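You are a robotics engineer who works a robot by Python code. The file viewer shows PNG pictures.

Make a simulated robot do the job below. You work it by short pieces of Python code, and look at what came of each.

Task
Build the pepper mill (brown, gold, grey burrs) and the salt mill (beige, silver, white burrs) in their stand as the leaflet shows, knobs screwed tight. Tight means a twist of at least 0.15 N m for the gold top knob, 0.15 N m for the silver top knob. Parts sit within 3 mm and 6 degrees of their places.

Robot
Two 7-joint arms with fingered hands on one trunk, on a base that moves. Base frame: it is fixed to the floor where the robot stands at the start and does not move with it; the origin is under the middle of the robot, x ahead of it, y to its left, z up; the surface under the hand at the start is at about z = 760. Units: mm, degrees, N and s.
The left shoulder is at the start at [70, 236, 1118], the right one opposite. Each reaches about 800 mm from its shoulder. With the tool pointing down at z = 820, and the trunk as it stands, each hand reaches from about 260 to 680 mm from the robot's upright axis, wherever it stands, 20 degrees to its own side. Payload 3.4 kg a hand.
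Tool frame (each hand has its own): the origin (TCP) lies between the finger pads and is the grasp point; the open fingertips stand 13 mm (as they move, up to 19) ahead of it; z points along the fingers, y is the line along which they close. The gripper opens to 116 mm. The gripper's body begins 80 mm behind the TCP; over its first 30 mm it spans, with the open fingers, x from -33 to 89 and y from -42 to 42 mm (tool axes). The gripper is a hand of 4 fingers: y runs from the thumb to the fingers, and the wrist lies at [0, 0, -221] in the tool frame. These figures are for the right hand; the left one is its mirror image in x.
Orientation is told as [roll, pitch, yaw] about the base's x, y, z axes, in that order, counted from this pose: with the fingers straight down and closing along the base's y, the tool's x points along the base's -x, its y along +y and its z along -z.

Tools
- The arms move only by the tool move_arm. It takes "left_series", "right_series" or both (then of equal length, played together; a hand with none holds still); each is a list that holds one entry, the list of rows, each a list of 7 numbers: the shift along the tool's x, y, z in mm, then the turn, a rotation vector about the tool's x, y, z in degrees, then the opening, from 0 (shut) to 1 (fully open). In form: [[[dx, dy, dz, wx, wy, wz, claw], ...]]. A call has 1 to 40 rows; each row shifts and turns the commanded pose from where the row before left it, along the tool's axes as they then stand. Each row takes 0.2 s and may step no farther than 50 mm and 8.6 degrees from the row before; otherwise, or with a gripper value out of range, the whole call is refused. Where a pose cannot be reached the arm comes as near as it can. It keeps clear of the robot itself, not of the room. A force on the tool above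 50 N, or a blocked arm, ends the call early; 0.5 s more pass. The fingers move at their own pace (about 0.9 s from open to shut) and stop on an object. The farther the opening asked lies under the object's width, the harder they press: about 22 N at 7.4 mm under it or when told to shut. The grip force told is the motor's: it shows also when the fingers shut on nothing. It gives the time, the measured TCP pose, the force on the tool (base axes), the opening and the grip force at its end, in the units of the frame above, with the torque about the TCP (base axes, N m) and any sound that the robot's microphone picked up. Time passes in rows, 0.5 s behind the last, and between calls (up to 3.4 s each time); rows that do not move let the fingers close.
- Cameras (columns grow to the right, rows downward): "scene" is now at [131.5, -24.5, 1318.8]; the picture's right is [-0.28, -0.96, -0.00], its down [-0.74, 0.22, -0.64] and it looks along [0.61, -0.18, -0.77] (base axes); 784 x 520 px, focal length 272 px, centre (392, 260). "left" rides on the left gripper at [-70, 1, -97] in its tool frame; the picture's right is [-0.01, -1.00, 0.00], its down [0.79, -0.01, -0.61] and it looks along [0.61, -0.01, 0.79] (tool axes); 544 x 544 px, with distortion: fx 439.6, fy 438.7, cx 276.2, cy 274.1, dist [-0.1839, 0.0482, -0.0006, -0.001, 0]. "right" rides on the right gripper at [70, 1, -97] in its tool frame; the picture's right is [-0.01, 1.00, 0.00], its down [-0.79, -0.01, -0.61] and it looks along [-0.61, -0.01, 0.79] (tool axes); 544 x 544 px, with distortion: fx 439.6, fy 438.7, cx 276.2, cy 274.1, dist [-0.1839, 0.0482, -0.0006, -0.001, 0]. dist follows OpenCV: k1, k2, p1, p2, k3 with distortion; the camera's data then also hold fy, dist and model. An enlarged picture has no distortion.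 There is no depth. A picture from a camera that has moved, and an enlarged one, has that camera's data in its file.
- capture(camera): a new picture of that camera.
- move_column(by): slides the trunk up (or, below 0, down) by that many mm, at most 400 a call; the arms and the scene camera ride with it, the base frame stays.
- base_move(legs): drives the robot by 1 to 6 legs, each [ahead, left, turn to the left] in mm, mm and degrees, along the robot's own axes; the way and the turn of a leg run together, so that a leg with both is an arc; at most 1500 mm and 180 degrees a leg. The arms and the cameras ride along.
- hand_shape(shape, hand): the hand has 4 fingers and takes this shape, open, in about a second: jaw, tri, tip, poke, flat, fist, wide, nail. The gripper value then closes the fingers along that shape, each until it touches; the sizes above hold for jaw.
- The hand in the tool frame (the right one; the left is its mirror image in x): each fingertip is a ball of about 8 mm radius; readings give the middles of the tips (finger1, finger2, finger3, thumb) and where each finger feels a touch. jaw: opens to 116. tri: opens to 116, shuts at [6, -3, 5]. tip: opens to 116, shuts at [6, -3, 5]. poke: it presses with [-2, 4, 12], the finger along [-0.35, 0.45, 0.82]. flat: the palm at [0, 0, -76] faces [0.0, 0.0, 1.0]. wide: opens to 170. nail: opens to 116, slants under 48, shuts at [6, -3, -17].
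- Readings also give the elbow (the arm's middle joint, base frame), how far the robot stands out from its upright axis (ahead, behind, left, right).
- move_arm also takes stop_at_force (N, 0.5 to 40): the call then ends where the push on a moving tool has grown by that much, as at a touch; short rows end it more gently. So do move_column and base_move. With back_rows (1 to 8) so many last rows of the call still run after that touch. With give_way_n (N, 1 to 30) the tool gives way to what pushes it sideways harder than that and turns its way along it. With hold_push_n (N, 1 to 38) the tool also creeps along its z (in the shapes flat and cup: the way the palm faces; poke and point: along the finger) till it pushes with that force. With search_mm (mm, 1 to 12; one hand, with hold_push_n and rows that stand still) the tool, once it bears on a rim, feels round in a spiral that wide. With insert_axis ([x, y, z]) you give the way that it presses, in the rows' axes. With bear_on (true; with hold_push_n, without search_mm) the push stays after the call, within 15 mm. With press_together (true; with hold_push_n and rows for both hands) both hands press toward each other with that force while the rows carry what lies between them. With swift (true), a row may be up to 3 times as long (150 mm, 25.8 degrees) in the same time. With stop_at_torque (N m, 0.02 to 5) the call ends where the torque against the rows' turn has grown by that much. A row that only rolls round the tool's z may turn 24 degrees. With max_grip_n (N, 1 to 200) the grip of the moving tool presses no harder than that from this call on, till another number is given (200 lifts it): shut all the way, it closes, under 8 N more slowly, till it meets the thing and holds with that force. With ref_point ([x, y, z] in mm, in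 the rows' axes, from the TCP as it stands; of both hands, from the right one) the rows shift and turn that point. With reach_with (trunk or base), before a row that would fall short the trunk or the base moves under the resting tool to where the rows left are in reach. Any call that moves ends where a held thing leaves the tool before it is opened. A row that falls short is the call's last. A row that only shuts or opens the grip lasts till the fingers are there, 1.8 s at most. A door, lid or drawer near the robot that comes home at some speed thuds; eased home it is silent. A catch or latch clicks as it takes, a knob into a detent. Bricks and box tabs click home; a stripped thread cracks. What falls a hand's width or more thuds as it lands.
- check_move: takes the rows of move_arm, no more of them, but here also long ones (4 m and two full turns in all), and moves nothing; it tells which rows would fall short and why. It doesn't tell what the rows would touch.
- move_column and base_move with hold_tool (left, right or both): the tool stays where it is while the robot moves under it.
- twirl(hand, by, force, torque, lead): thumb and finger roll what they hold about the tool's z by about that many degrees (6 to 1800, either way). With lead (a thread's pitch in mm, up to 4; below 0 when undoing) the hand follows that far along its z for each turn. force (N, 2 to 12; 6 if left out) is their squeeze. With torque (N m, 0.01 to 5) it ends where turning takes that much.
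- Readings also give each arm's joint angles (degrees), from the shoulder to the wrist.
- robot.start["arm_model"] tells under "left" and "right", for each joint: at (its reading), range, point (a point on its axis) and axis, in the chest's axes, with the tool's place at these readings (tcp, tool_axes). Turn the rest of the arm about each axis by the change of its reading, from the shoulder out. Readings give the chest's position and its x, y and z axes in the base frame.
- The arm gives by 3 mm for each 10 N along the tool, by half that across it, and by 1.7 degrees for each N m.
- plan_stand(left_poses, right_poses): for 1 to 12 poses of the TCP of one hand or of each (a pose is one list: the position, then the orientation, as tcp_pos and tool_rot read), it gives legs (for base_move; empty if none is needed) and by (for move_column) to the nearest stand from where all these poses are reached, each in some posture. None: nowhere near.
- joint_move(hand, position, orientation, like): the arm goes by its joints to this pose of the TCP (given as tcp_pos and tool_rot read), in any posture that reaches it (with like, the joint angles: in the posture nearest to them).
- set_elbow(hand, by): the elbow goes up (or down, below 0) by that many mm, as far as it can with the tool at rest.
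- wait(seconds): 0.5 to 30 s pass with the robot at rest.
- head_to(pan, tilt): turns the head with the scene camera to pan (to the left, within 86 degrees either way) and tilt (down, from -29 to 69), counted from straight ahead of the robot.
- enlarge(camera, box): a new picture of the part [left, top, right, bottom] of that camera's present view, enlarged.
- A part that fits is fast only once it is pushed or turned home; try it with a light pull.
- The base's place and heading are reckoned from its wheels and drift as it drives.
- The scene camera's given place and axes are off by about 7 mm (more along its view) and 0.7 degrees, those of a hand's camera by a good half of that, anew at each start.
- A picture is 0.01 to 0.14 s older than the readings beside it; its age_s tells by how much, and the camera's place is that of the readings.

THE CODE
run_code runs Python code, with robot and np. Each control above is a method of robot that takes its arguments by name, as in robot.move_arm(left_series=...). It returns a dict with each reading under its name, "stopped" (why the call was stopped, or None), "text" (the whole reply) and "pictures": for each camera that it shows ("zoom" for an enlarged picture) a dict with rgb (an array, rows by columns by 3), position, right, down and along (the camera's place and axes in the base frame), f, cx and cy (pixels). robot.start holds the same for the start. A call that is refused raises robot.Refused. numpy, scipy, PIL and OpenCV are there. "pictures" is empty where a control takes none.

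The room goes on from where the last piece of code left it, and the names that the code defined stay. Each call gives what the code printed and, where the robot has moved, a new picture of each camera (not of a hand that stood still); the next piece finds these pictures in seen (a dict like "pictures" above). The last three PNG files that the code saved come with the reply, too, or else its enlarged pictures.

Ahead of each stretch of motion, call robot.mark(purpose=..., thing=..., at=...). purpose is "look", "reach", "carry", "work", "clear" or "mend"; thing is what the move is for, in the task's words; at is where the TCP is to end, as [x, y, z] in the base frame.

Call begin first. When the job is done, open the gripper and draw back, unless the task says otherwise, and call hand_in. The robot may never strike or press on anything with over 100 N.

Request:
begin()

```text
The code runs in /workdir/runs/start0.
clock: 0.0
left_tcp_pos: [473.2, 73.4, 1084.1]
left_tool_rot: [0.1, -0.1, 0.0]
left_wrist_force: [-0.4, -0.4, 0.5]
left_wrist_torque: [0.01, 0.01, 0.0]
left_finger_gap: 115.9
left_grasp_force: 0.1
left_shape: jaw
left_fingertips: [[-19.2, 65.9, 5.2], [19.2, 66.0, 4.9], [18.5, -66.5, 4.7], [-18.9, -65.5, 5.2]]
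left_joint angles: [99.8, 21.1, -69.1, 82.8, -83.4, 115.2, -25.1]
left_elbow: [330.5, 311.1, 1174.6]
right_tcp_pos: [326.8, -313.3, 1089.1]
right_tool_rot: [0.2, 0.0, 0.0]
right_wrist_force: [0.4, 0.4, 0.2]
right_wrist_torque: [0.01, 0.02, 0.03]
right_finger_gap: 115.9
right_grasp_force: 0.0
right_shape: jaw
right_fingertips: [[18.7, 66.3, 5.3], [-19.2, 65.8, 5.2], [-18.6, -65.9, 4.8], [19.0, -65.7, 5.6]]
right_joint angles: [7.7, 114.1, 22.1, 122.8, -53.2, 99.8, 129.2]
right_elbow: [80.5, -480.7, 1241.0]
trunk travel left (down, up): [-625.0, 315.0]
robot x, y, heading: [-3.5, 1.8, -0.3]
stands out: [569.0, 263.0, 382.0, 559.0]
chest position: [1.6, -0.2, 1118.7]
chest axes: [[1.0, 0.0, -0.0023], [0.0, 1.0, 0.001], [0.0023, -0.001, 1.0]]
head pan, tilt: [-16.5, 50.4]
at 0 s; pictures: scene, right, left
```

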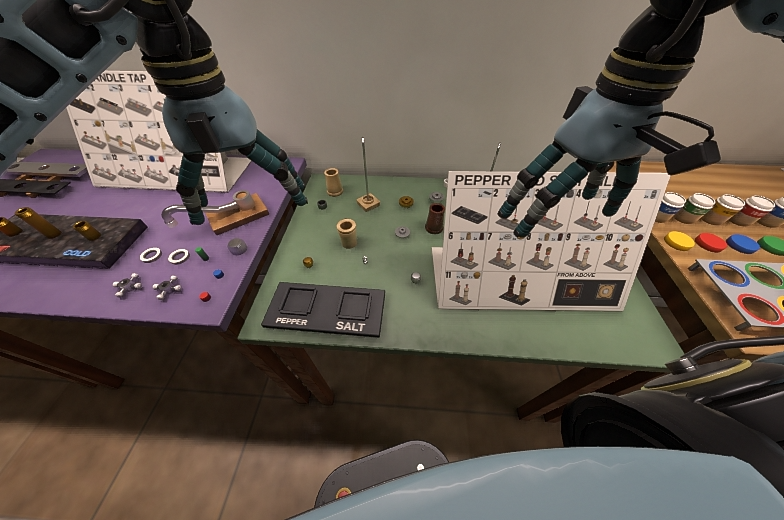

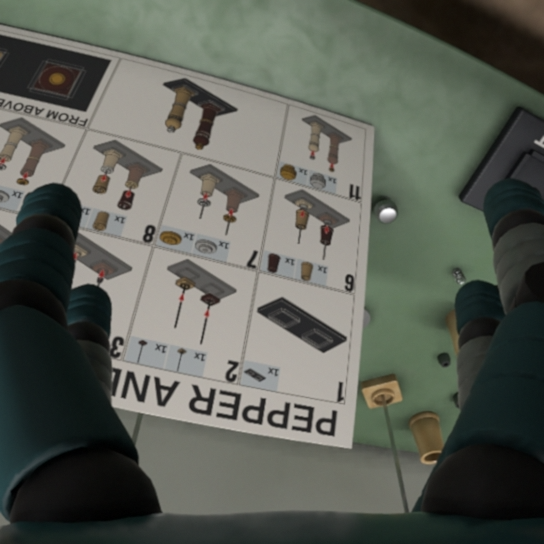

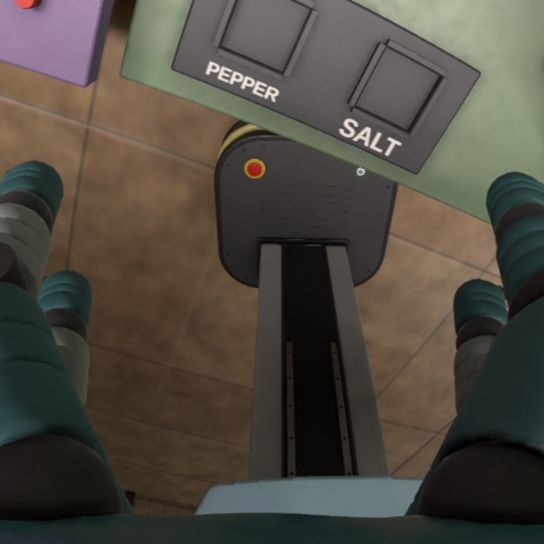

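```python
from PIL import Image
import cv2, os
print(robot.start.keys())
def save(p,name):
    Image.fromarray(p['rgb']).save(name)
z1=robot.enlarge(camera='scene',box=[430,160,670,320]); print(z1.keys()); print(z1['text'])
z2=robot.enlarge(camera='scene',box=[280,130,470,300])
z3=robot.enlarge(camera='right',box=[0,20,390,450])
for z in (z1,z2,z3):
    p=z['pictures']['zoom']; print({k:v for k,v in p.items() if k!='rgb'},p['rgb'].shape)
print({k:v for k,v in robot.start['pictures']['scene'].items() if k!='rgb'})
print(robot.start['arm_model'])
```

```text
dict_keys(['stopped', 'text', 'clock', 'left_tcp_pos', 'left_tool_rot', 'left_wrist_force', 'left_wrist_torque', 'left_finger_gap', 'left_grasp_force', 'left_shape', 'left_fingertips', 'left_joint angles', 'left_elbow', 'right_tcp_pos', 'right_tool_rot', 'right_wrist_force', 'right_wrist_torque', 'right_finger_gap', 'right_grasp_force', 'right_shape', 'right_fingertips', 'right_joint angles', 'right_elbow', 'trunk travel left (down, up)', 'robot x, y, heading', 'stands out', 'chest position', 'chest axes', 'head pan, tilt', 'pictures', 'arm_model'])
dict_keys(['stopped', 'text', '3.25 times; it has an f, cx and cy of its own', 'pictures'])
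3.25 times; it has an f, cx and cy of its own
{'position': array([ 131.5,  -24.5, 1318.8]), 'right': array([-2.833e-01, -9.590e-01, -3.000e-04]), 'down': array([-0.7402,  0.2189, -0.6357]), 'along': array([ 0.6097, -0.1799, -0.7719]), 'f': 882.8, 'cx': -121.5, 'cy': 325.0, 'age_s': 0.061} (520, 784, 3)
{'position': array([ 131.5,  -24.5, 1318.8]), 'right': array([-2.833e-01, -9.590e-01, -3.000e-04]), 'down': array([-0.7402,  0.2189, -0.6357]), 'along': array([ 0.6097, -0.1799, -0.7719]), 'f': 830.8, 'cx': 444.0, 'cy': 397.6, 'age_s': 0.061} (520, 784, 3)
{'position': array([ 255.2, -312.8, 1185.7]), 'right': array([7.5e-03, 1.0e+00, 4.0e-04]), 'down': array([ 0.7956, -0.0063,  0.6057]), 'along': array([ 0.6057, -0.0042, -0.7956]), 'f': 489.0, 'cx': 358.7, 'cy': 325.1, 'age_s': 0.087} (544, 544, 3)
{'position': array([ 131.5,  -24.5, 1318.8]), 'right': array([-2.833e-01, -9.590e-01, -3.000e-04]), 'down': array([-0.7402,  0.2189, -0.6357]), 'along': array([ 0.6097, -0.1799, -0.7719]), 'f': 271.6, 'cx': 392.0, 'cy': 260.0, 'age_s': 0.061}
{'left': {'at': [99.81, 21.09, -69.06, 82.82, -83.36, 115.2, -25.12], 'range': [[-66.0, 170.0], [-23.0, 147.0], [-147.0, 147.0], [2.0, 144.0], [-164.0, 164.0], [-115.0, 115.0], [-172.0, 172.0]], 'point': [[67.4, 170.3, 0.1], [67.4, 237.2, 0.0], [142.8, 266.7, 13.2], [326.5, 310.7, 55.8], [388.8, 244.5, 100.4], [467.6, 75.4, 188.7], [467.9, 75.4, 133.7]], 'axis': [[0.0, -1.0, 0.001], [-0.1727, 0.001, 0.985], [-0.919, -0.36, -0.1608], [0.288, -0.3344, -0.8973], [-0.3821, 0.8191, -0.4279], [0.9055, 0.4243, 0.0036], [-0.0043, 0.0006, 1.0]], 'slides': [False, False, False, False, False, False, False], 'tcp': [468.6, 75.3, -32.7], 'tool_axes': [[-1.0, 0.0002, -0.0043], [0.0002, 1.0, -0.0006], [0.0043, -0.0006, -1.0]]}, 'right': {'at': [7.7, 114.08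, 22.09, 122.75, -53.16, 99.84, 129.21], 'range': [[-66.0, 170.0], [-23.0, 147.0], [-147.0, 147.0], [2.0, 144.0], [-164.0, 164.0], [-115.0, 115.0], [-172.0, 172.0]], 'point': [[67.4, -168.1, 0.4], [67.4, -235.0, 0.5], [62.9, -309.9, 33.7], [77.2, -480.2, 124.6], [163.4, -439.3, 158.4], [320.9, -310.7, 194.1], [321.1, -310.7, 139.1]], 'axis': [[0.0, -1.0, 0.001], [-0.9907, -0.0001, -0.1363], [-0.0556, -0.9126, 0.4051], [-0.4878, 0.3788, 0.7865], [0.7628, 0.6231, 0.173], [-0.6322, 0.7748, -0.003], [0.0036, -0.0009, -1.0]], 'slides': [False, False, False, False, False, False, False], 'tcp': [321.7, -310.9, -27.3], 'tool_axes': [[-1.0, -0.0002, -0.0036], [-0.0002, 1.0, -0.0009], [0.0036, -0.0009, -1.0]]}}
at 0 s; pictures: 002_zoom.png, 003_zoom.png, 004_zoom.png
```

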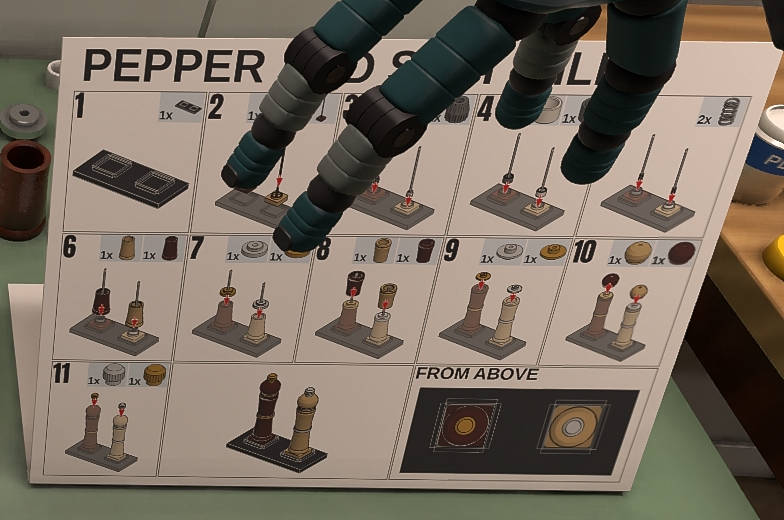

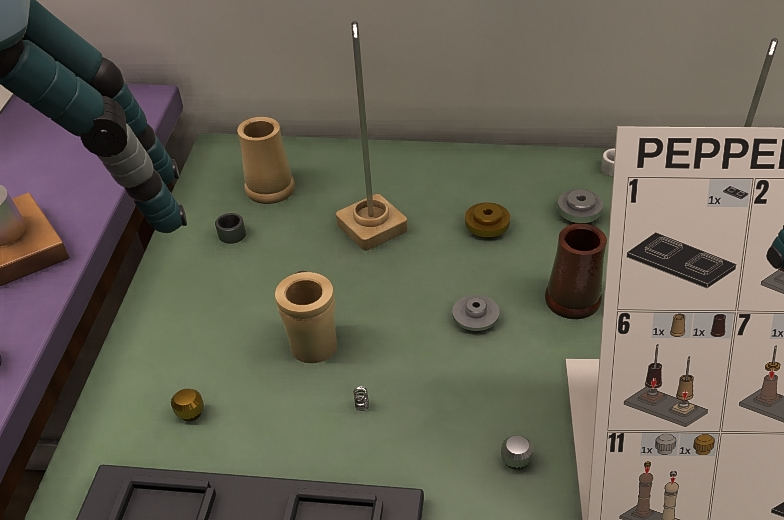

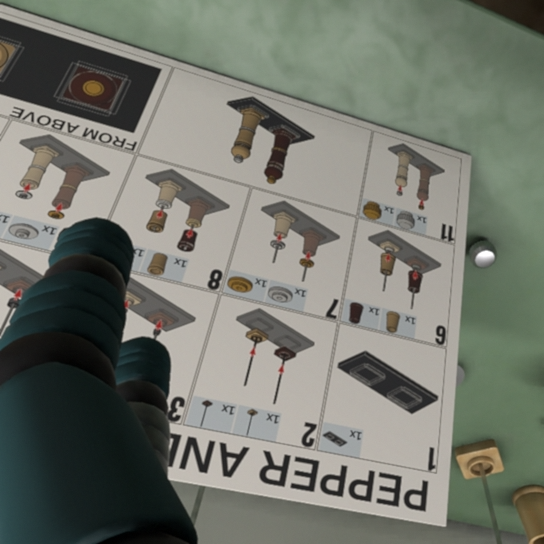

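```python
z=robot.enlarge(camera='scene',box=[445,185,555,240])
z=robot.enlarge(camera='scene',box=[555,185,665,240])
z=robot.enlarge(camera='scene',box=[440,225,550,275])
```

```text
at 0 s; pictures: 005_zoom.png, 006_zoom.png, 007_zoom.png
```

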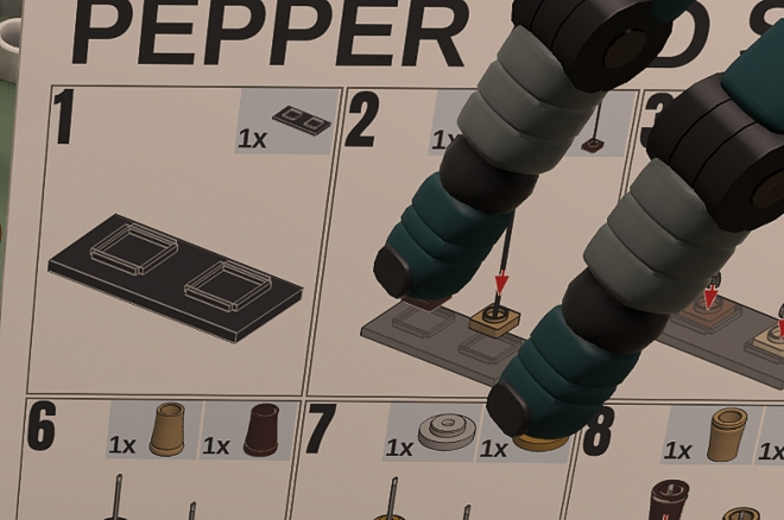

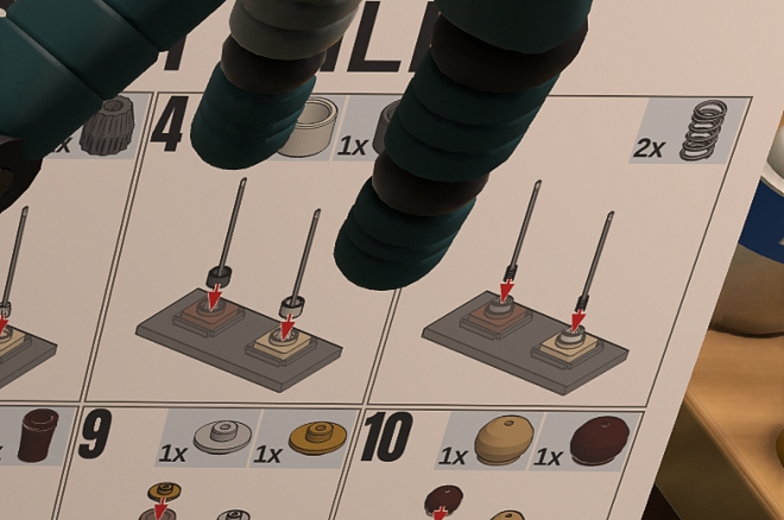

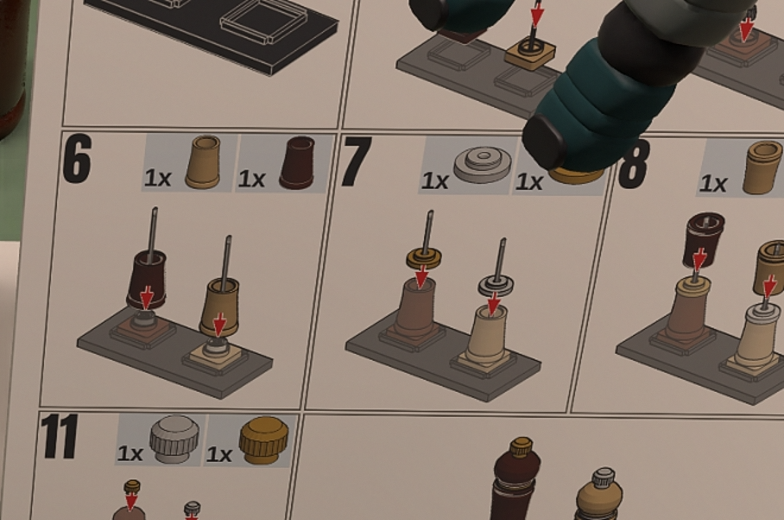

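```python
z=robot.enlarge(camera='scene',box=[540,225,650,275])
z=robot.enlarge(camera='scene',box=[440,262,550,312])
z=robot.enlarge(camera='scene',box=[540,262,650,312])
```

```text
at 0 s; pictures: 008_zoom.png, 009_zoom.png, 010_zoom.png
```

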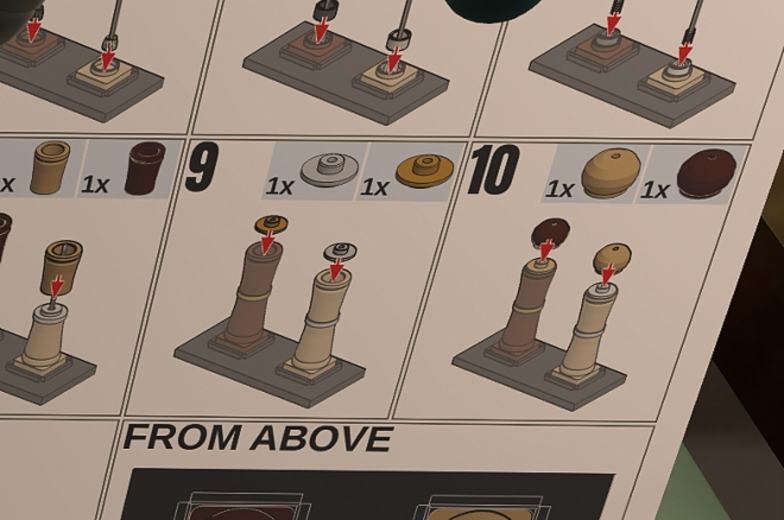

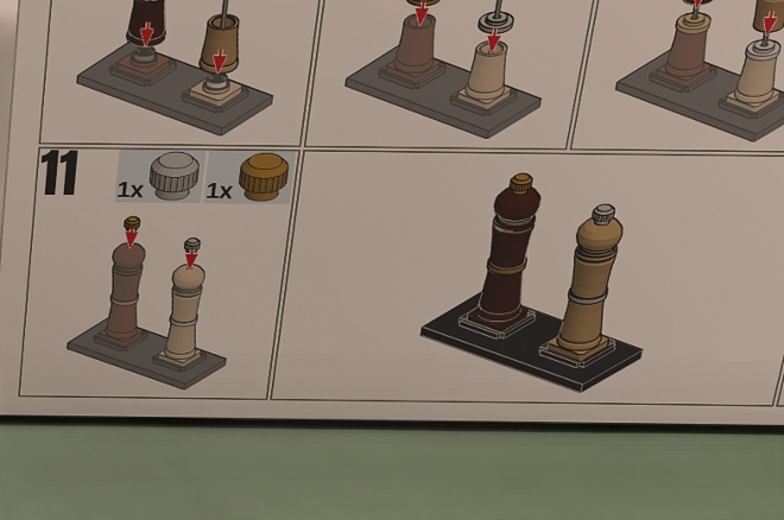

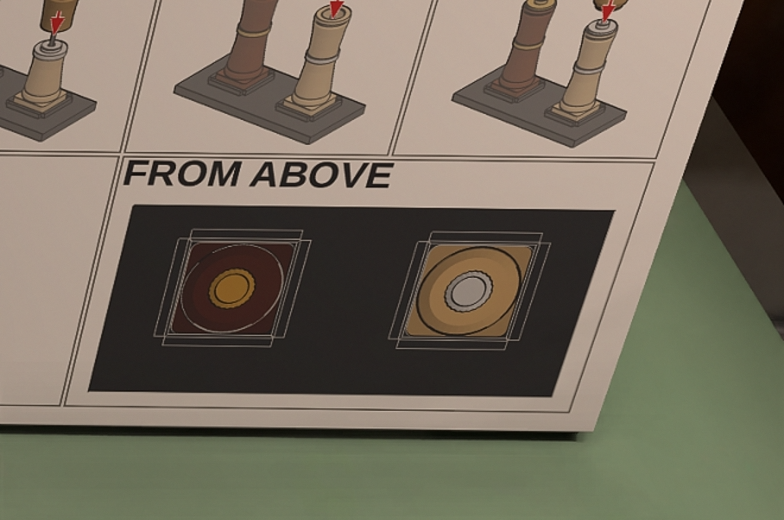

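```python
z=robot.enlarge(camera='right',box=[130,240,270,390])
z=robot.enlarge(camera='right',box=[160,140,360,290])
z=robot.enlarge(camera='right',box=[150,60,360,200])
```

```text
at 0 s; pictures: 011_zoom.png, 012_zoom.png, 013_zoom.png
```

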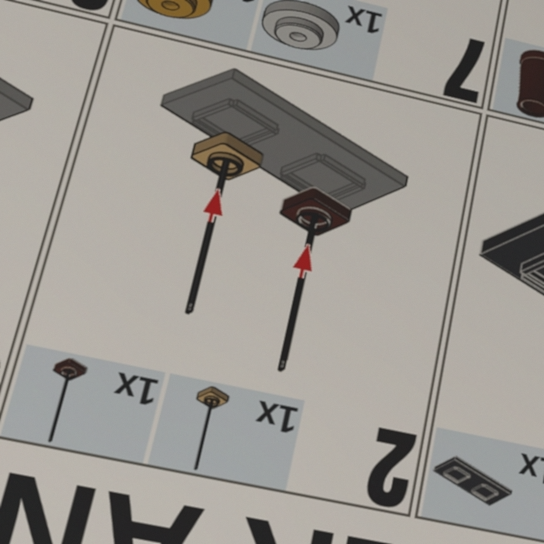

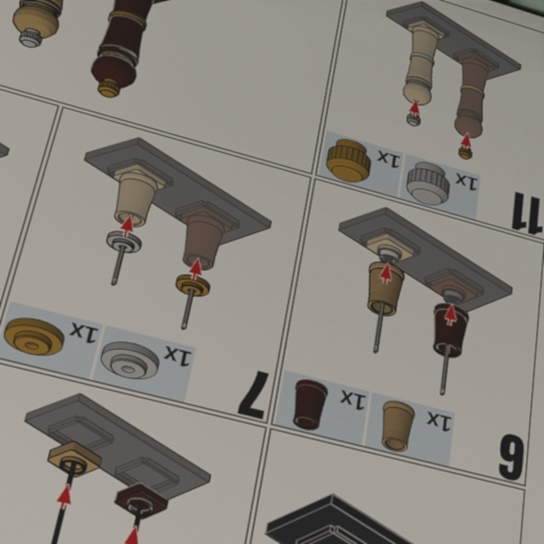

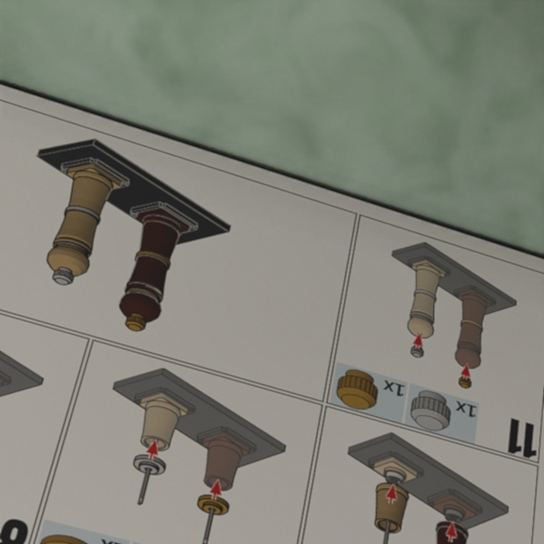

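```python
from scipy.spatial.transform import Rotation as Rot
np.set_printoptions(precision=1,suppress=True,linewidth=150)
def ray(p,u,v):
    if 'dist' in p and p.get('dist') is not None:
        K=np.array([[p['f'],0,p['cx']],[0,p.get('fy',p['f']),p['cy']],[0,0,1]])
        x,y=cv2.undistortPoints(np.array([[[u,v]]],float),K,np.array(p['dist'],float))[0,0]
    else:
        x=(u-p['cx'])/p['f']; y=(v-p['cy'])/p.get('fy',p['f'])
    d=np.array(p['along'])+x*np.array(p['right'])+y*np.array(p['down'])
    return np.array(p['position'],float),d/np.linalg.norm(d)
def hit(p,u,v,z=760):
    o,d=ray(p,u,v); return o+d*(z-o[2])/d[2]
def proj(p,P):
    P=np.atleast_2d(np.array(P,float))-np.array(p['position'])
    c=np.stack([P@np.array(p['right']),P@np.array(p['down']),P@np.array(p['along'])],1)
    x=c[:,0]/c[:,2]; y=c[:,1]/c[:,2]
    if 'dist' in p and p.get('dist') is not None:
        k1,k2,p1,p2,k3=p['dist']; r2=x*x+y*y; s=1+k1*r2+k2*r2*r2+k3*r2**3
        x,y=x*s+2*p1*x*y+p2*(r2+2*x*x), y*s+p1*(r2+2*y*y)+2*p2*x*y
    o=np.stack([p['cx']+p['f']*x,p['cy']+p.get('fy',p['f'])*y],1)
    return o[0] if len(o)==1 else o
def tri(*obs):
    A=np.zeros((3,3));b=np.zeros(3);R=[]
    for p,u,v in obs:
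        o,d=ray(p,u,v);M=np.eye(3)-np.outer(d,d);A+=M;b+=M@o;R.append((o,M))
    X=np.linalg.solve(A,b)
    return X,[round(float(np.linalg.norm(M@(X-o))),1) for o,M in R]
S0=robot.start['pictures']['scene'];R0=robot.start['pictures']['right'];L0=robot.start['pictures']['left']
print({k:v for k,v in R0.items() if k!='rgb'})
print('table', [hit(S0,*q) for q in [(238,339),(683,369),(311,174)]])
print('stand', [hit(S0,*q,z=770) for q in [(262,325),(381,335),(385,290),(278,283)]])
print('leaflet TL',tri((S0,449.5,171.5),(R0,352,448)))
print('leaflet BL',tri((S0,439,308),(R0,375,125)))
print('leaflet BR',hit(S0,625,311,763), 'foot', hit(S0,432,247,763))
print('silver knob',tri((S0,415.5,277),(R0,386,210)))
print('spring',tri((S0,365,260),(R0,458,275)))
print('stand corners',tri((S0,262,325),(L0,172,68)),tri((S0,381,335),(L0,418,174)),tri((S0,385,290),(L0,481,72)))
print('table corner',tri((S0,238,339),(L0,120,75)))
Z=z2['pictures']['zoom']
for n,q,zz in [('beigeLow',(268,188),760),('greyring',(231,233),760),('base',(371,228),760),('goldmid',(487,223),762),('silvmid',(580,210),762),('whitering',(615,168),760),('brownlow',(574,298),760),('silvtop',(476,317),762),('beigeUp',(313,346),760),('goldknob',(187,411),760),('spring',(361,406),760),('silvknob',(516,459),760)]:
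    print(n,hit(Z,*q,z=zz))
```

```text
{'position': array([ 255.2, -312.8, 1185.7]), 'right': array([0., 1., 0.]), 'down': array([ 0.8, -0. ,  0.6]), 'along': array([ 0.6, -0. , -0.8]), 'f': 439.6, 'cx': 276.2, 'cy': 274.1, 'fy': 438.7, 'dist': array([-0.2,  0. , -0. , -0. ,  0. ]), 'model': 'radial', 'age_s': 0.087}
table [array([455.7, 225.2, 760. ]), array([ 136.5, -633.5,  760. ]), array([1041. ,   11.5,  760. ])]
stand [array([469. , 172.4, 770. ]), array([372.9, -71.2, 770. ]), array([ 480.3, -109.9,  770. ]), array([574.2, 135.8, 770. ])]
leaflet TL (array([ 541.9, -260.7, 1021.8]), [3.3, 3.3])
leaflet BL (array([ 395.1, -216.2,  768.2]), [3.8, 3.8])
leaflet BR [ 273.4 -623.9  763. ] foot [ 583.8 -273.1  763. ]
silver knob (array([ 491. , -193.3,  768.8]), [4.7, 4.7])
spring (array([585.8, -85.4, 762.6]), [4.1, 4.1])
stand corners (array([462.9, 166.4, 779.9]), [2.3, 2.3]) (array([366.3, -69.3, 784.6]), [0.6, 0.6]) (array([ 469.3, -107.8,  788. ]), [0.8, 0.8])
table corner (array([454.6, 221.5, 761.5]), [2.9, 2.9])
beigeLow [914.2 -53.7 760. ]
greyring [848.7  -4.9 760. ]
base [ 815.3 -146.6  760. ]
goldmid [ 786.2 -264.9  762. ]
silvmid [ 778.7 -366.8  762. ]
whitering [ 839.9 -434.8  760. ]
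brownlow [ 656.9 -310.6  760. ]
silvtop [ 657.2 -211.1  762. ]
beigeUp [665.9 -56.8 760. ]
goldknob [621.2  61.4 760. ]
spring [584.2 -83.3 760. ]
silvknob [ 493.5 -192.9  760. ]
at 0 s; pictures: none, as the robot has not moved
```

```python
np.set_printoptions(precision=2,suppress=True,linewidth=150)
T0=np.array([455,223.]);th=np.radians(-20.3);U=np.array([np.cos(th),np.sin(th)]);V=np.array([-np.sin(th),np.cos(th)])
def uv(P): 
    d=np.array(P[:2])-T0; return np.array([d@U,d@V]+list(P[2:]))
def vert(p,u,v,xy):
    o,d=ray(p,u,v); t=((np.array(xy[:2])-o[:2])@d[:2])/(d[:2]@d[:2]); return o+t*d
tip=vert(Z,355,23,[815,-147]);print('beige tip',tip)
print('brown tip',uv(hit(Z,773,40,tip[2])),hit(Z,773,40,tip[2]))
print('legs',[uv(hit(S0,*q,z=0)) for q in [(328,402),(525,417),(305,400)]])
print('estop',tri((S0,344,493),(L0,254,168)),'led',tri((S0,420,467),(L0,361,171)))
for q in [(216,200),(397,200),(300,125),(240,286),(260,243),(345,243)]: print(q,hit(L0,*q,z=230))
print('chest',[hit(S0,*q,z=zz) for q in [(600,450),(450,465)] for zz in (1200,1150)])
z=robot.enlarge(camera='scene',box=[220,300,620,520])
z=robot.enlarge(camera='scene',box=[310,125,440,215])
z=robot.enlarge(camera='scene',box=[380,125,510,245])
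print(robot.plan_stand(right_poses=[[700,-500,820,0,0,0]]))
```

```text
beige tip [ 814.84 -147.91  978.3 ]
brown tip [ 460.38 -569.91  978.3 ] [ 689.07 -471.23  978.3 ]
legs [array([ 40.19, -44.6 ,   0.  ]), array([  39.22, -894.72,    0.  ]), array([41.29, 58.48,  0.  ])]
estop (array([150.52, 116.79, 286.09]), [2.2, 2.2]) led (array([ 145.04, -117.01,  282.34]), [0.2, 0.2])
(216, 200) [ 41.14 215.95 230.  ]
(397, 200) [  47.6  -226.73  230.  ]
(300, 125) [229.5   18.91 230.  ]
(240, 286) [-227.32  168.18  230.  ]
(260, 243) [-83.5  110.52 230.  ]
(345, 243) [ -80.96 -110.02  230.  ]
chest [array([ 119.29,  -98.82, 1200.  ]), array([ 114.15, -130.09, 1150.  ]), array([ 130.6 ,  -45.33, 1200.  ]), array([ 130.22,  -54.1 , 1150.  ])]
{'stopped': None, 'text': 'legs: [[225.0, -75.0, 0.0]]\nby: 0.0', 'legs': [[225.0, -75.0, 0.0]], 'by': 0.0, 'pictures': {}}
at 0 s; pictures: scene, 014_zoom.png, 015_zoom.png, 016_zoom.png
```

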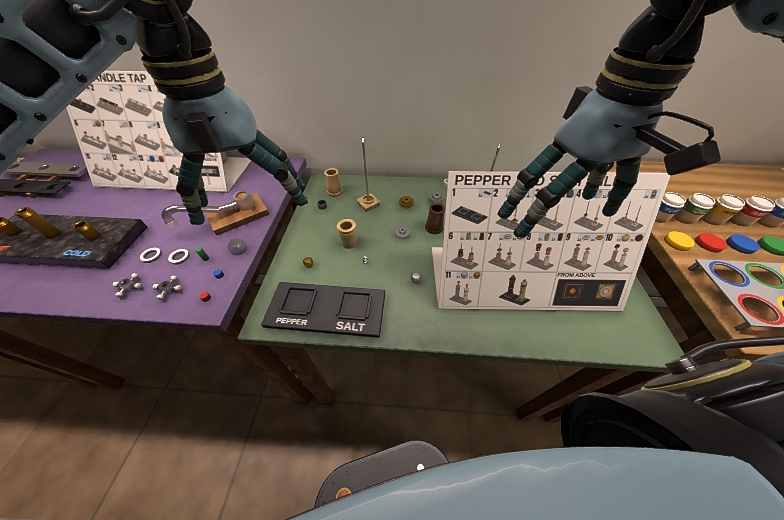

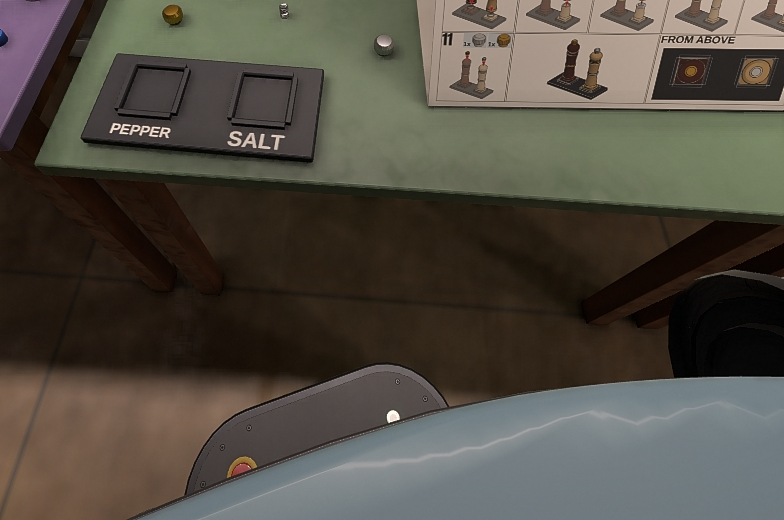

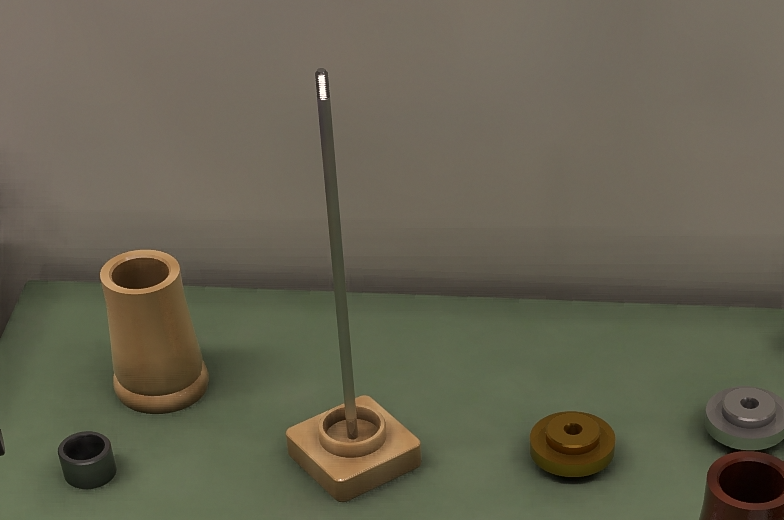

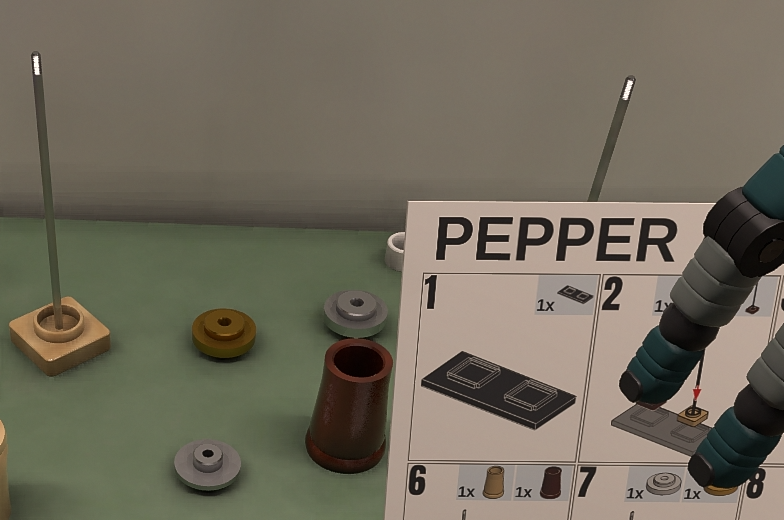

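```python
from scipy.optimize import least_squares
AM=robot.start['arm_model']
RD=np.diag([-1.,1,-1])
def rpy2R(r): return Rot.from_euler('xyz',r,degrees=True).as_matrix()@RD
def R2rpy(R): return Rot.from_matrix(R@RD).as_euler('xyz',degrees=True)
def rod(a,t):
    a=a/np.linalg.norm(a);K=np.array([[0,-a[2],a[1]],[a[2],0,-a[0]],[-a[1],a[0],0]]);return np.eye(3)+np.sin(t)*K+(1-np.cos(t))*K@K
MOD={h:dict(at=np.array(AM[h]['at']),pt=np.array(AM[h]['point']),ax=np.array(AM[h]['axis']),tcp=np.array(AM[h]['tcp']),R=np.array(AM[h]['tool_axes']).T,rng=np.array(AM[h]['range'])) for h in AM}
def fk(h,q):
    m=MOD[h];R=np.eye(3);t=np.zeros(3);pts=[]
    for i in range(7):
        pts.append(R@m['pt'][i]+t)
        Ri=rod(m['ax'][i],np.radians(q[i]-m['at'][i]));ti=m['pt'][i]-Ri@m['pt'][i]
        t=R@ti+t;R=R@Ri
    return R@m['tcp']+t,R@m['R'],np.array(pts)
def ik(h,p,R,q0,w=0.02):
    m=MOD[h];q0=np.clip(q0,m['rng'][:,0]+2.1,m['rng'][:,1]-2.1)
    def f(q):
        a,b,_=fk(h,q);return np.r_[a-p,Rot.from_matrix(b@R.T).as_rotvec()*300,w*(q-q0)]
    s=least_squares(f,q0,bounds=(m['rng'][:,0]+2,m['rng'][:,1]-2),max_nfev=60)
    return s.x,np.linalg.norm(s.fun[:6])
def toolR(h,az,tilt):
    # az: heading (deg, base) in which the fingers point; camera is on the wrist's (low) side
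    yaw=az if h=='right' else az+180
    return Rot.from_euler('z',yaw,degrees=True).as_matrix()@Rot.from_euler('y',-tilt if h=='right' else tilt,degrees=True).as_matrix()@RD
print(toolR('right',0,35),toolR('left',0,35))
for h in MOD:
    p,R,pts=fk(h,np.zeros(7));print(h,p,R,pts)
qR=MOD['right']['at']
for (x,y,z) in [(280,220,810),(280,100,810),(280,220,1020),(280,100,1020),(650,-230,960),(780,-140,770),(700,-100,770),(565,-90,820)]:
    for az in (0,30,60,90):
        q,e=ik('right',np.array([x,y,z-1118.]),toolR('right',az,35),qR)
        print((x,y,z),az,q.round(),round(e,1),fk('right',q)[2][3].round())
```

```text
[[-0.82  0.    0.57]
 [ 0.    1.    0.  ]
 [-0.57  0.   -0.82]] [[ 0.82 -0.    0.57]
 [-0.   -1.   -0.  ]
 [ 0.57  0.   -0.82]]
left [  69.23  236.35 -798.41] [[-0.  1.  0.]
 [ 1.  0. -0.]
 [-0.  0. -1.]] [[  67.4   170.3     0.1 ]
 [  67.37  237.2     0.04]
 [  67.57  237.08  -82.  ]
 [  96.68  236.93 -273.44]
 [  68.23  236.77 -370.61]
 [  68.72  236.64 -577.01]
 [  68.85  236.51 -632.01]]
right [  69.24 -235.73 -797.92] [[-0.  1.  0.]
 [ 1.  0. -0.]
 [-0.  0. -1.]] [[  67.4  -168.1     0.4 ]
 [  67.4  -235.      0.5 ]
 [  67.66 -235.03  -81.55]
 [  96.74 -235.21 -272.92]
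 [  68.32 -235.33 -370.07]
 [  68.82 -235.48 -576.52]
 [  68.91 -235.57 -631.52]]
(280, 220, 810) 0 [-64. 145.  65. 133. -97.  46. 170.] 308.3 [ 287. -371.   95.]
(280, 220, 810) 30 [ -64.  145.   62.  141. -118.   40.  170.] 247.5 [ 287. -371.   94.]
(280, 220, 810) 60 [ -64.  145.   56.  142. -128.   28.  156.] 212.9 [ 288. -372.   91.]
(280, 220, 810) 90 [ -64.  145.   55.  139. -104.   19.  109.] 200.5 [ 288. -373.   90.]
(280, 100, 810) 0 [-64. 145.  62. 133. -98.  51. 170.] 233.6 [ 288. -371.   93.]
(280, 100, 810) 30 [ -64.  145.   57.  142. -119.   44.  170.] 160.0 [ 288. -372.   91.]
(280, 100, 810) 60 [ -64.  145.   49.  142. -134.   29.  157.] 116.5 [ 288. -374.   88.]
(280, 100, 810) 90 [ -64.  145.   47.  139. -110.   18.  110.] 100.1 [ 288. -375.   87.]
(280, 220, 1020) 0 [-40. 145.  80. 132. -70.  55. 170.] 259.7 [ 225. -369.  182.]
(280, 220, 1020) 30 [ -64.  145.   90.  141. -100.   56.  170.] 193.3 [ 283. -368.  106.]
(280, 220, 1020) 60 [-64. 145.  86. 139. -96.  44. 143.] 154.8 [ 284. -368.  105.]
(280, 220, 1020) 90 [-64. 145.  83. 133. -75.  36.  99.] 139.5 [ 285. -369.  103.]
(280, 100, 1020) 0 [-14. 145.  68. 140. -54.  52. 170.] 171.9 [ 137. -370.  230.]
(280, 100, 1020) 30 [-58. 145.  90. 142. -92.  64. 170.] 96.5 [ 270. -368.  130.]
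(280, 100, 1020) 60 [-64. 145.  90. 141. -94.  54. 145.] 51.3 [ 283. -368.  106.]
(280, 100, 1020) 90 [-64. 145.  85. 133. -72.  45.  98.] 32.5 [ 284. -368.  104.]
(650, -230, 960) 0 [-55. 145.  43.  88. -88.  43. 142.] 0.0 [ 272. -376.  118.]
(650, -230, 960) 30 [-58. 139.  44.  81. -57.  38.  83.] 0.0 [ 264. -398.  101.]
(650, -230, 960) 60 [-64. 145.  42.  60. -23.  55.  28.] 1.8 [ 288. -376.   85.]
(650, -230, 960) 90 [-64. 145.  41.  57. -17.  69.  -1.] 51.1 [ 288. -377.   85.]
(780, -140, 770) 0 [ -64.  145.   36.   90. -108.   23.  161.] 187.2 [ 287. -378.   83.]
(780, -140, 770) 30 [-64. 145.  33.  86. -68.  13.  98.] 178.6 [ 287. -379.   82.]
(780, -140, 770) 60 [-64. 145.  32.  82. -19.  20.  26.] 193.3 [ 287. -380.   81.]
(780, -140, 770) 90 [-64. 145.  32.  78. -13.  34.  -4.] 225.5 [ 287. -379.   81.]
(700, -100, 770) 0 [ -64.  145.   38.   98. -115.   28.  170.] 154.2 [ 288. -377.   84.]
(700, -100, 770) 30 [-64. 145.  35.  95. -93.  14. 124.] 138.7 [ 287. -378.   82.]
(700, -100, 770) 60 [-64. 145.  33.  90. -27.  17.  36.] 147.8 [ 287. -379.   82.]
(700, -100, 770) 90 [-64. 145.  33.  85. -16.  32.  -0.] 177.4 [ 287. -379.   82.]
(565, -90, 820) 0 [ -64.  145.   46.  108. -112.   42.  170.] 75.5 [ 288. -375.   87.]
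(565, -90, 820) 30 [ -64.  145.   40.  108. -117.   24.  152.] 37.3 [ 288. -377.   84.]
(565, -90, 820) 60 [-64. 145.  36.  99. -47.  17.  57.] 36.1 [ 287. -378.   83.]
(565, -90, 820) 90 [-64. 145.  36.  92. -20.  35.   7.] 65.0 [ 287. -378.   83.]
at 0 s; pictures: none, as the robot has not moved
```

```python
def ik_all(h,p,R,n=24,margin=2):
    # all postures, by the elbow's swivel; p in chest frame
    m=MOD[h];p0,R0_,P=fk(h,np.zeros(7));sg=1 if h=='left' else -1
    S=np.array([68.,236.*sg,0]);E0=np.array([28.5,0,-273.2]);W0=np.array([0,0,-576.8])
    # signs of axes at zero
    ax=[]
    for i in range(7):
        q=np.zeros(7);q[i]=10;ax.append(np.round(Rot.from_matrix(fk(h,q)[1]@R0_.T).as_rotvec()/np.radians(10)))
    W=p-R[:,2]*221.3-S;d=np.linalg.norm(W)
    q4s=np.linspace(m['rng'][3,0],m['rng'][3,1],300)
    Ws=np.array([E0+rod(ax[3],np.radians(a))@(W0-E0) for a in q4s]);ds=np.linalg.norm(Ws,axis=1)
    i0=np.argmax(ds)
    if d>ds[i0] or d<ds[-1]: return []
    q4=np.interp(-d,-ds[i0:],q4s[i0:]);R4=rod(ax[3],np.radians(q4));Wl=E0+R4@(W0-E0)
    Ra=Rot.align_vectors([W/d],[Wl/np.linalg.norm(Wl)])[0].as_matrix();out=[]
    Rz=np.round(R0_)
    def seq(a): return ''.join('XYZ'[int(np.argmax(abs(v)))] for v in a),np.array([v.sum() for v in a])
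    s1,g1=seq(ax[:3]);s2,g2=seq(ax[4:])
    for sw in np.arange(n)*2*np.pi/n:
        Rs=rod(W,sw)@Ra
        e=Rot.from_matrix(Rs).as_euler(s1,degrees=True)
        w=Rot.from_matrix((Rs@R4).T@R@Rz.T).as_euler(s2,degrees=True)
        for a in (e,np.array([e[0]+180,180-e[1],e[2]+180])):
            for b in (w,np.array([w[0]+180,-w[1],w[2]+180])):
                q=np.r_[a*g1,q4,b*g2];q=(q+180)%360-180
                mg=min((q-m['rng'][:,0]).min(),(m['rng'][:,1]-q).min())
                if mg>margin: out.append((q,S+Rs@E0,mg))
    return out
import warnings;warnings.filterwarnings('ignore')
def show(h,P,az,tilt,zc=1118):
    R=toolR(h,az,tilt);p=np.array([P[0],P[1],P[2]-zc],float);o=ik_all(h,p,R)
    if not o: print(h,P,az,tilt,'none');return
    b=max(o,key=lambda t:t[2]); 
    print(h,P,az,tilt,len(o),b[0].round(),'elbow',b[1].round(),'mg',round(b[2]),'err',np.linalg.norm(fk(h,b[0])[0]-p).round(1))
for P in [(280,220,810),(280,100,810),(280,220,1020),(280,100,1020),(650,-230,960),(780,-140,770),(700,-100,770),(565,-90,820)]:
    for az in (0,30,60,90): show('right',P,az,35)
```

```text
right (280, 220, 810) 0 35 none
right (280, 220, 810) 30 35 7 [ 34. -16. -87.  97.   2. -97. -27.] elbow [ 210. -134. -212.] mg 7 err 1.0
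right (280, 220, 810) 60 35 15 [ 53.  -5. -92. 105.  28. -76. -42.] elbow [ 282. -185. -165.] mg 18 err 1.1
right (280, 220, 810) 90 35 20 [ 57.   1. -88. 101.  53. -62. -81.] elbow [ 298. -211. -148.] mg 24 err 1.1
right (280, 100, 810) 0 35 14 [  74.  -12. -108.  112.   42. -104.   36.] elbow [ 317. -152.  -79.] mg 11 err 1.2
right (280, 100, 810) 30 35 21 [  81.   -0. -112.  125.   35.  -85.   14.] elbow [ 336. -209.  -54.] mg 19 err 1.2
right (280, 100, 810) 60 35 20 [ 111.   -2. -128.  130.   33.  -44.   13.] elbow [ 328. -202.   83.] mg 14 err 1.3
right (280, 100, 810) 90 35 24 [ 103.   12. -125.  124.   56.  -25.  -49.] elbow [ 336. -272.   46.] mg 20 err 1.2
right (280, 220, 1020) 0 35 none
right (280, 220, 1020) 30 35 5 [130. -18. -90. 100.  90. -71.   4.] elbow [ 259. -124.  163.] mg 5 err 1.4
right (280, 220, 1020) 60 35 18 [123.  -6. -92. 108.  88. -56. -27.] elbow [ 294. -178.  145.] mg 17 err 1.3
right (280, 220, 1020) 90 35 19 [111.   0. -89. 104. 100. -52. -73.] elbow [ 324. -208.   96.] mg 23 err 1.3
right (280, 100, 1020) 0 35 10 [139.  -9. -92. 116. 101. -81.  33.] elbow [ 243. -167.  200.] mg 14 err 1.4
right (280, 100, 1020) 30 35 6 [148.   4. -99. 129.  98. -54.   9.] elbow [ 216. -226.  231.] mg 15 err 1.4
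right (280, 100, 1020) 60 35 16 [ 154.   13. -111.  133.  107.  -28.  -32.] elbow [ 197. -271.  240.] mg 11 err 1.4
right (280, 100, 1020) 90 35 17 [ 152.   15. -121.  127.  -21.   23.   64.] elbow [ 207. -283.  232.] mg 17 err 1.5
right (650, -230, 960) 0 35 21 [ 93.  46. -90.  88.  67. -67. -43.] elbow [ 279. -412.   10.] mg 48 err 1.9
right (650, -230, 960) 30 35 22 [ 96.  50. -95.  81.  93. -55. -89.] elbow [ 265. -426.   19.] mg 52 err 1.9
right (650, -230, 960) 60 35 32 [ 97.  42. -99.  59. -58.  65.  41.] elbow [ 287. -399.   24.] mg 48 err 2.0
right (650, -230, 960) 90 35 none
right (780, -140, 770) 0 35 none
right (780, -140, 770) 30 35 none
right (780, -140, 770) 60 35 none
right (780, -140, 770) 90 35 none
right (700, -100, 770) 0 35 18 [ 69.  11. -84.  49.  46. -52. -40.] elbow [ 324. -261.  -95.] mg 34 err 1.9
right (700, -100, 770) 30 35 21 [ 71.  17. -87.  46.  78. -41. -89.] elbow [ 323. -288.  -87.] mg 40 err 1.9
right (700, -100, 770) 60 35 none
right (700, -100, 770) 90 35 none
right (565, -90, 820) 0 35 16 [  83.   32. -103.  100.   45.  -67.   -8.] elbow [ 313. -356.  -35.] mg 44 err 1.6
right (565, -90, 820) 30 35 19 [ 71.  42. -87. 101.  54. -53. -53.] elbow [ 278. -398.  -71.] mg 43 err 1.5
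right (565, -90, 820) 60 35 21 [  74.   43.  -88.   89.   88.  -47. -107.] elbow [ 279. -401.  -61.] mg 55 err 1.5
right (565, -90, 820) 90 35 20 [ 76.  34. -89.  68. -66.  62.  24.] elbow [ 304. -364.  -57.] mg 53 err 1.6
at 0 s; pictures: none, as the robot has not moved
```

```python
def xy(u,v): return T0+u*U+v*V
goal=xy(-175,-370);x0,y0,h0=robot.start['robot x, y, heading']
d=goal-[x0,y0];c,s=np.cos(np.radians(h0)),np.sin(np.radians(h0))
leg=[float(c*d[0]+s*d[1]),float(-s*d[0]+c*d[1]),-20.3-h0];print(goal,leg)
robot.mark(purpose='reach',thing='parts of the mills on the table',at=[360,-465,1290])
r=robot.move_column(by=200)
r=robot.base_move(legs=[leg]);print(r['text'])
```

```text
[162.5  -63.31] [166.34185812790383, -64.23508734695736, -20.0]
clock: 5.4
left_tcp_pos: [624.0, -180.5, 1285.2]
left_tool_rot: [0.1, 0.0, -19.7]
left_wrist_force: [0.3, 0.4, -0.9]
left_wrist_torque: [0.04, 0.0, -0.01]
left_finger_gap: 115.9
left_grasp_force: 0.0
left_shape: jaw
left_fingertips: [[-19.2, 65.9, 5.2], [19.2, 66.0, 4.9], [18.5, -66.5, 4.7], [-18.9, -65.5, 5.2]]
left_joint angles: [100.4, 21.1, -69.4, 82.5, -82.9, 115.2, -25.2]
left_elbow: [564.8, 89.0, 1373.7]
right_tcp_pos: [354.2, -495.2, 1288.1]
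right_tool_rot: [0.1, 0.0, -19.6]
right_wrist_force: [-0.3, 0.5, -0.7]
right_wrist_torque: [-0.01, 0.01, -0.03]
right_finger_gap: 115.9
right_grasp_force: 0.0
right_shape: jaw
right_fingertips: [[18.7, 66.3, 5.3], [-19.2, 65.8, 5.2], [-18.6, -65.9, 4.8], [19.0, -65.7, 5.6]]
right_joint angles: [7.8, 114.2, 22.3, 122.5, -52.8, 100.1, 129.1]
right_elbow: [64.0, -570.6, 1440.1]
trunk travel left (down, up): [-823.0, 117.0]
robot x, y, heading: [152.7, -93.0, -19.9]
stands out: [568.0, 263.0, 382.0, 558.0]
chest position: [155.1, -91.5, 1315.5]
chest axes: [[0.9417, -0.3364, -0.0014], [0.3364, 0.9417, 0.0004], [0.0012, -0.0009, 1.0]]
head pan, tilt: [-16.5, 50.4]
at 5 s; pictures: scene, right, left
```

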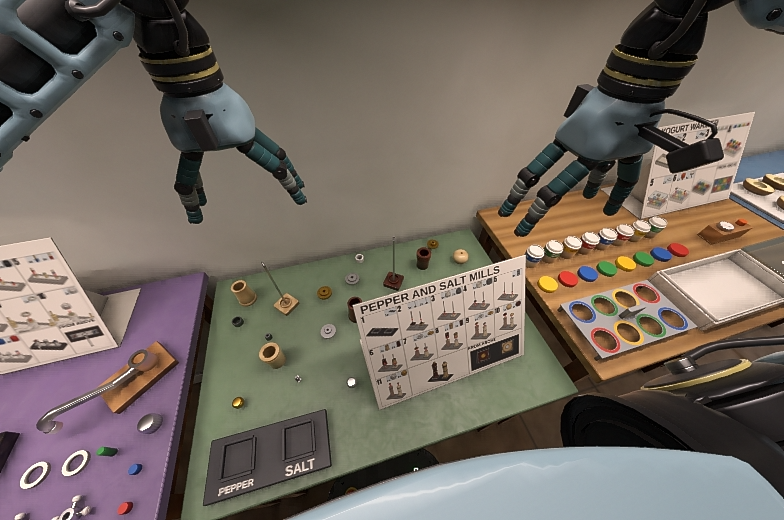

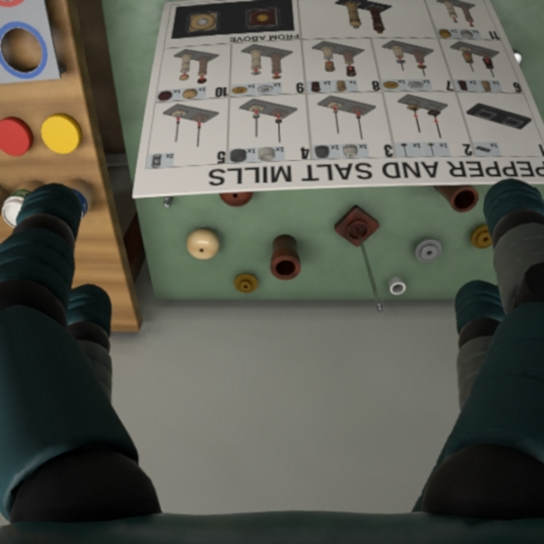

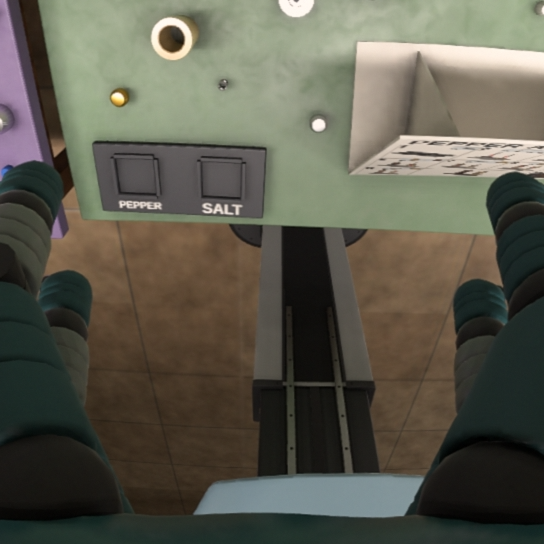

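```python
S1,R1,L1=seen['scene'],seen['right'],seen['left']
Za=robot.enlarge(camera='scene',box=[215,235,375,375])['pictures']['zoom']
Zb=robot.enlarge(camera='scene',box=[340,220,490,320])['pictures']['zoom']
Zc=robot.enlarge(camera='right',box=[140,150,320,330])['pictures']['zoom']
```

```text
at 5 s; pictures: 022_zoom.png, 023_zoom.png, 024_zoom.png
```

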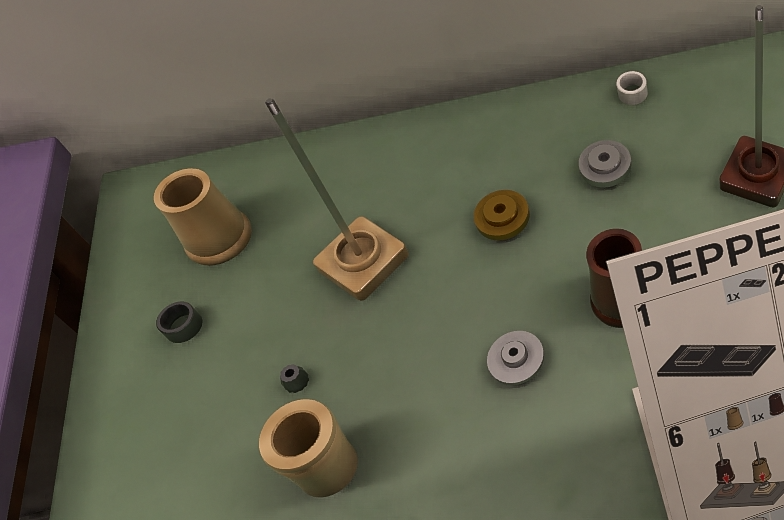

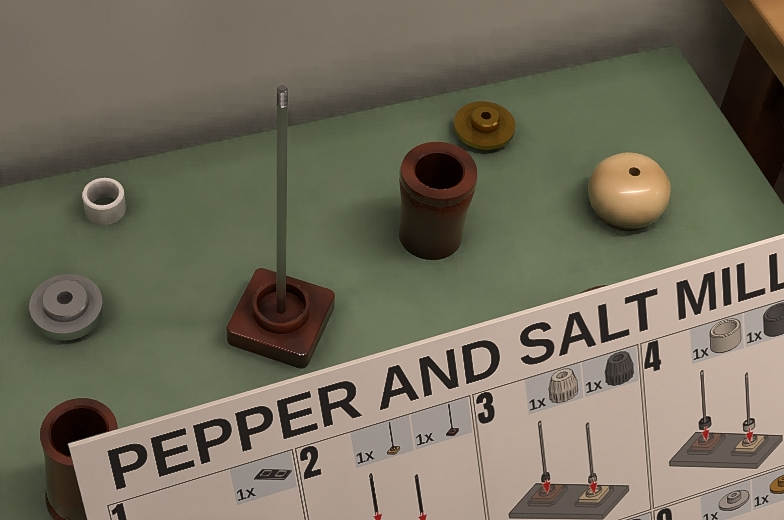

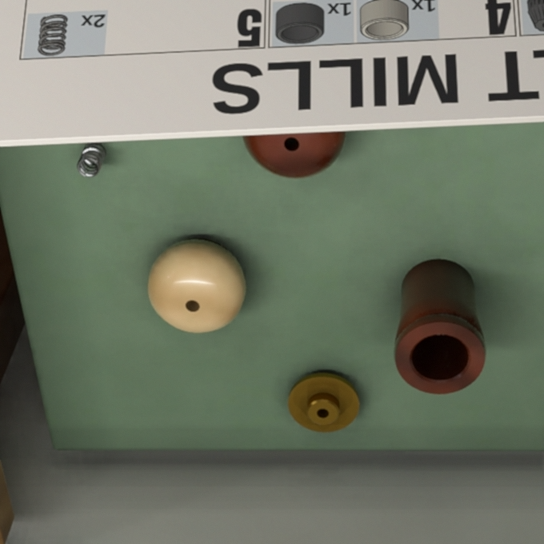

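```python
Zd=robot.enlarge(camera='right',box=[320,160,500,340])['pictures']['zoom']
Ze=robot.enlarge(camera='left',box=[444,0,544,100])['pictures']['zoom']
Zf=robot.enlarge(camera='right',box=[220,40,400,180])['pictures']['zoom']
```

```text
at 5 s; pictures: 025_zoom.png, 026_zoom.png, 027_zoom.png
```

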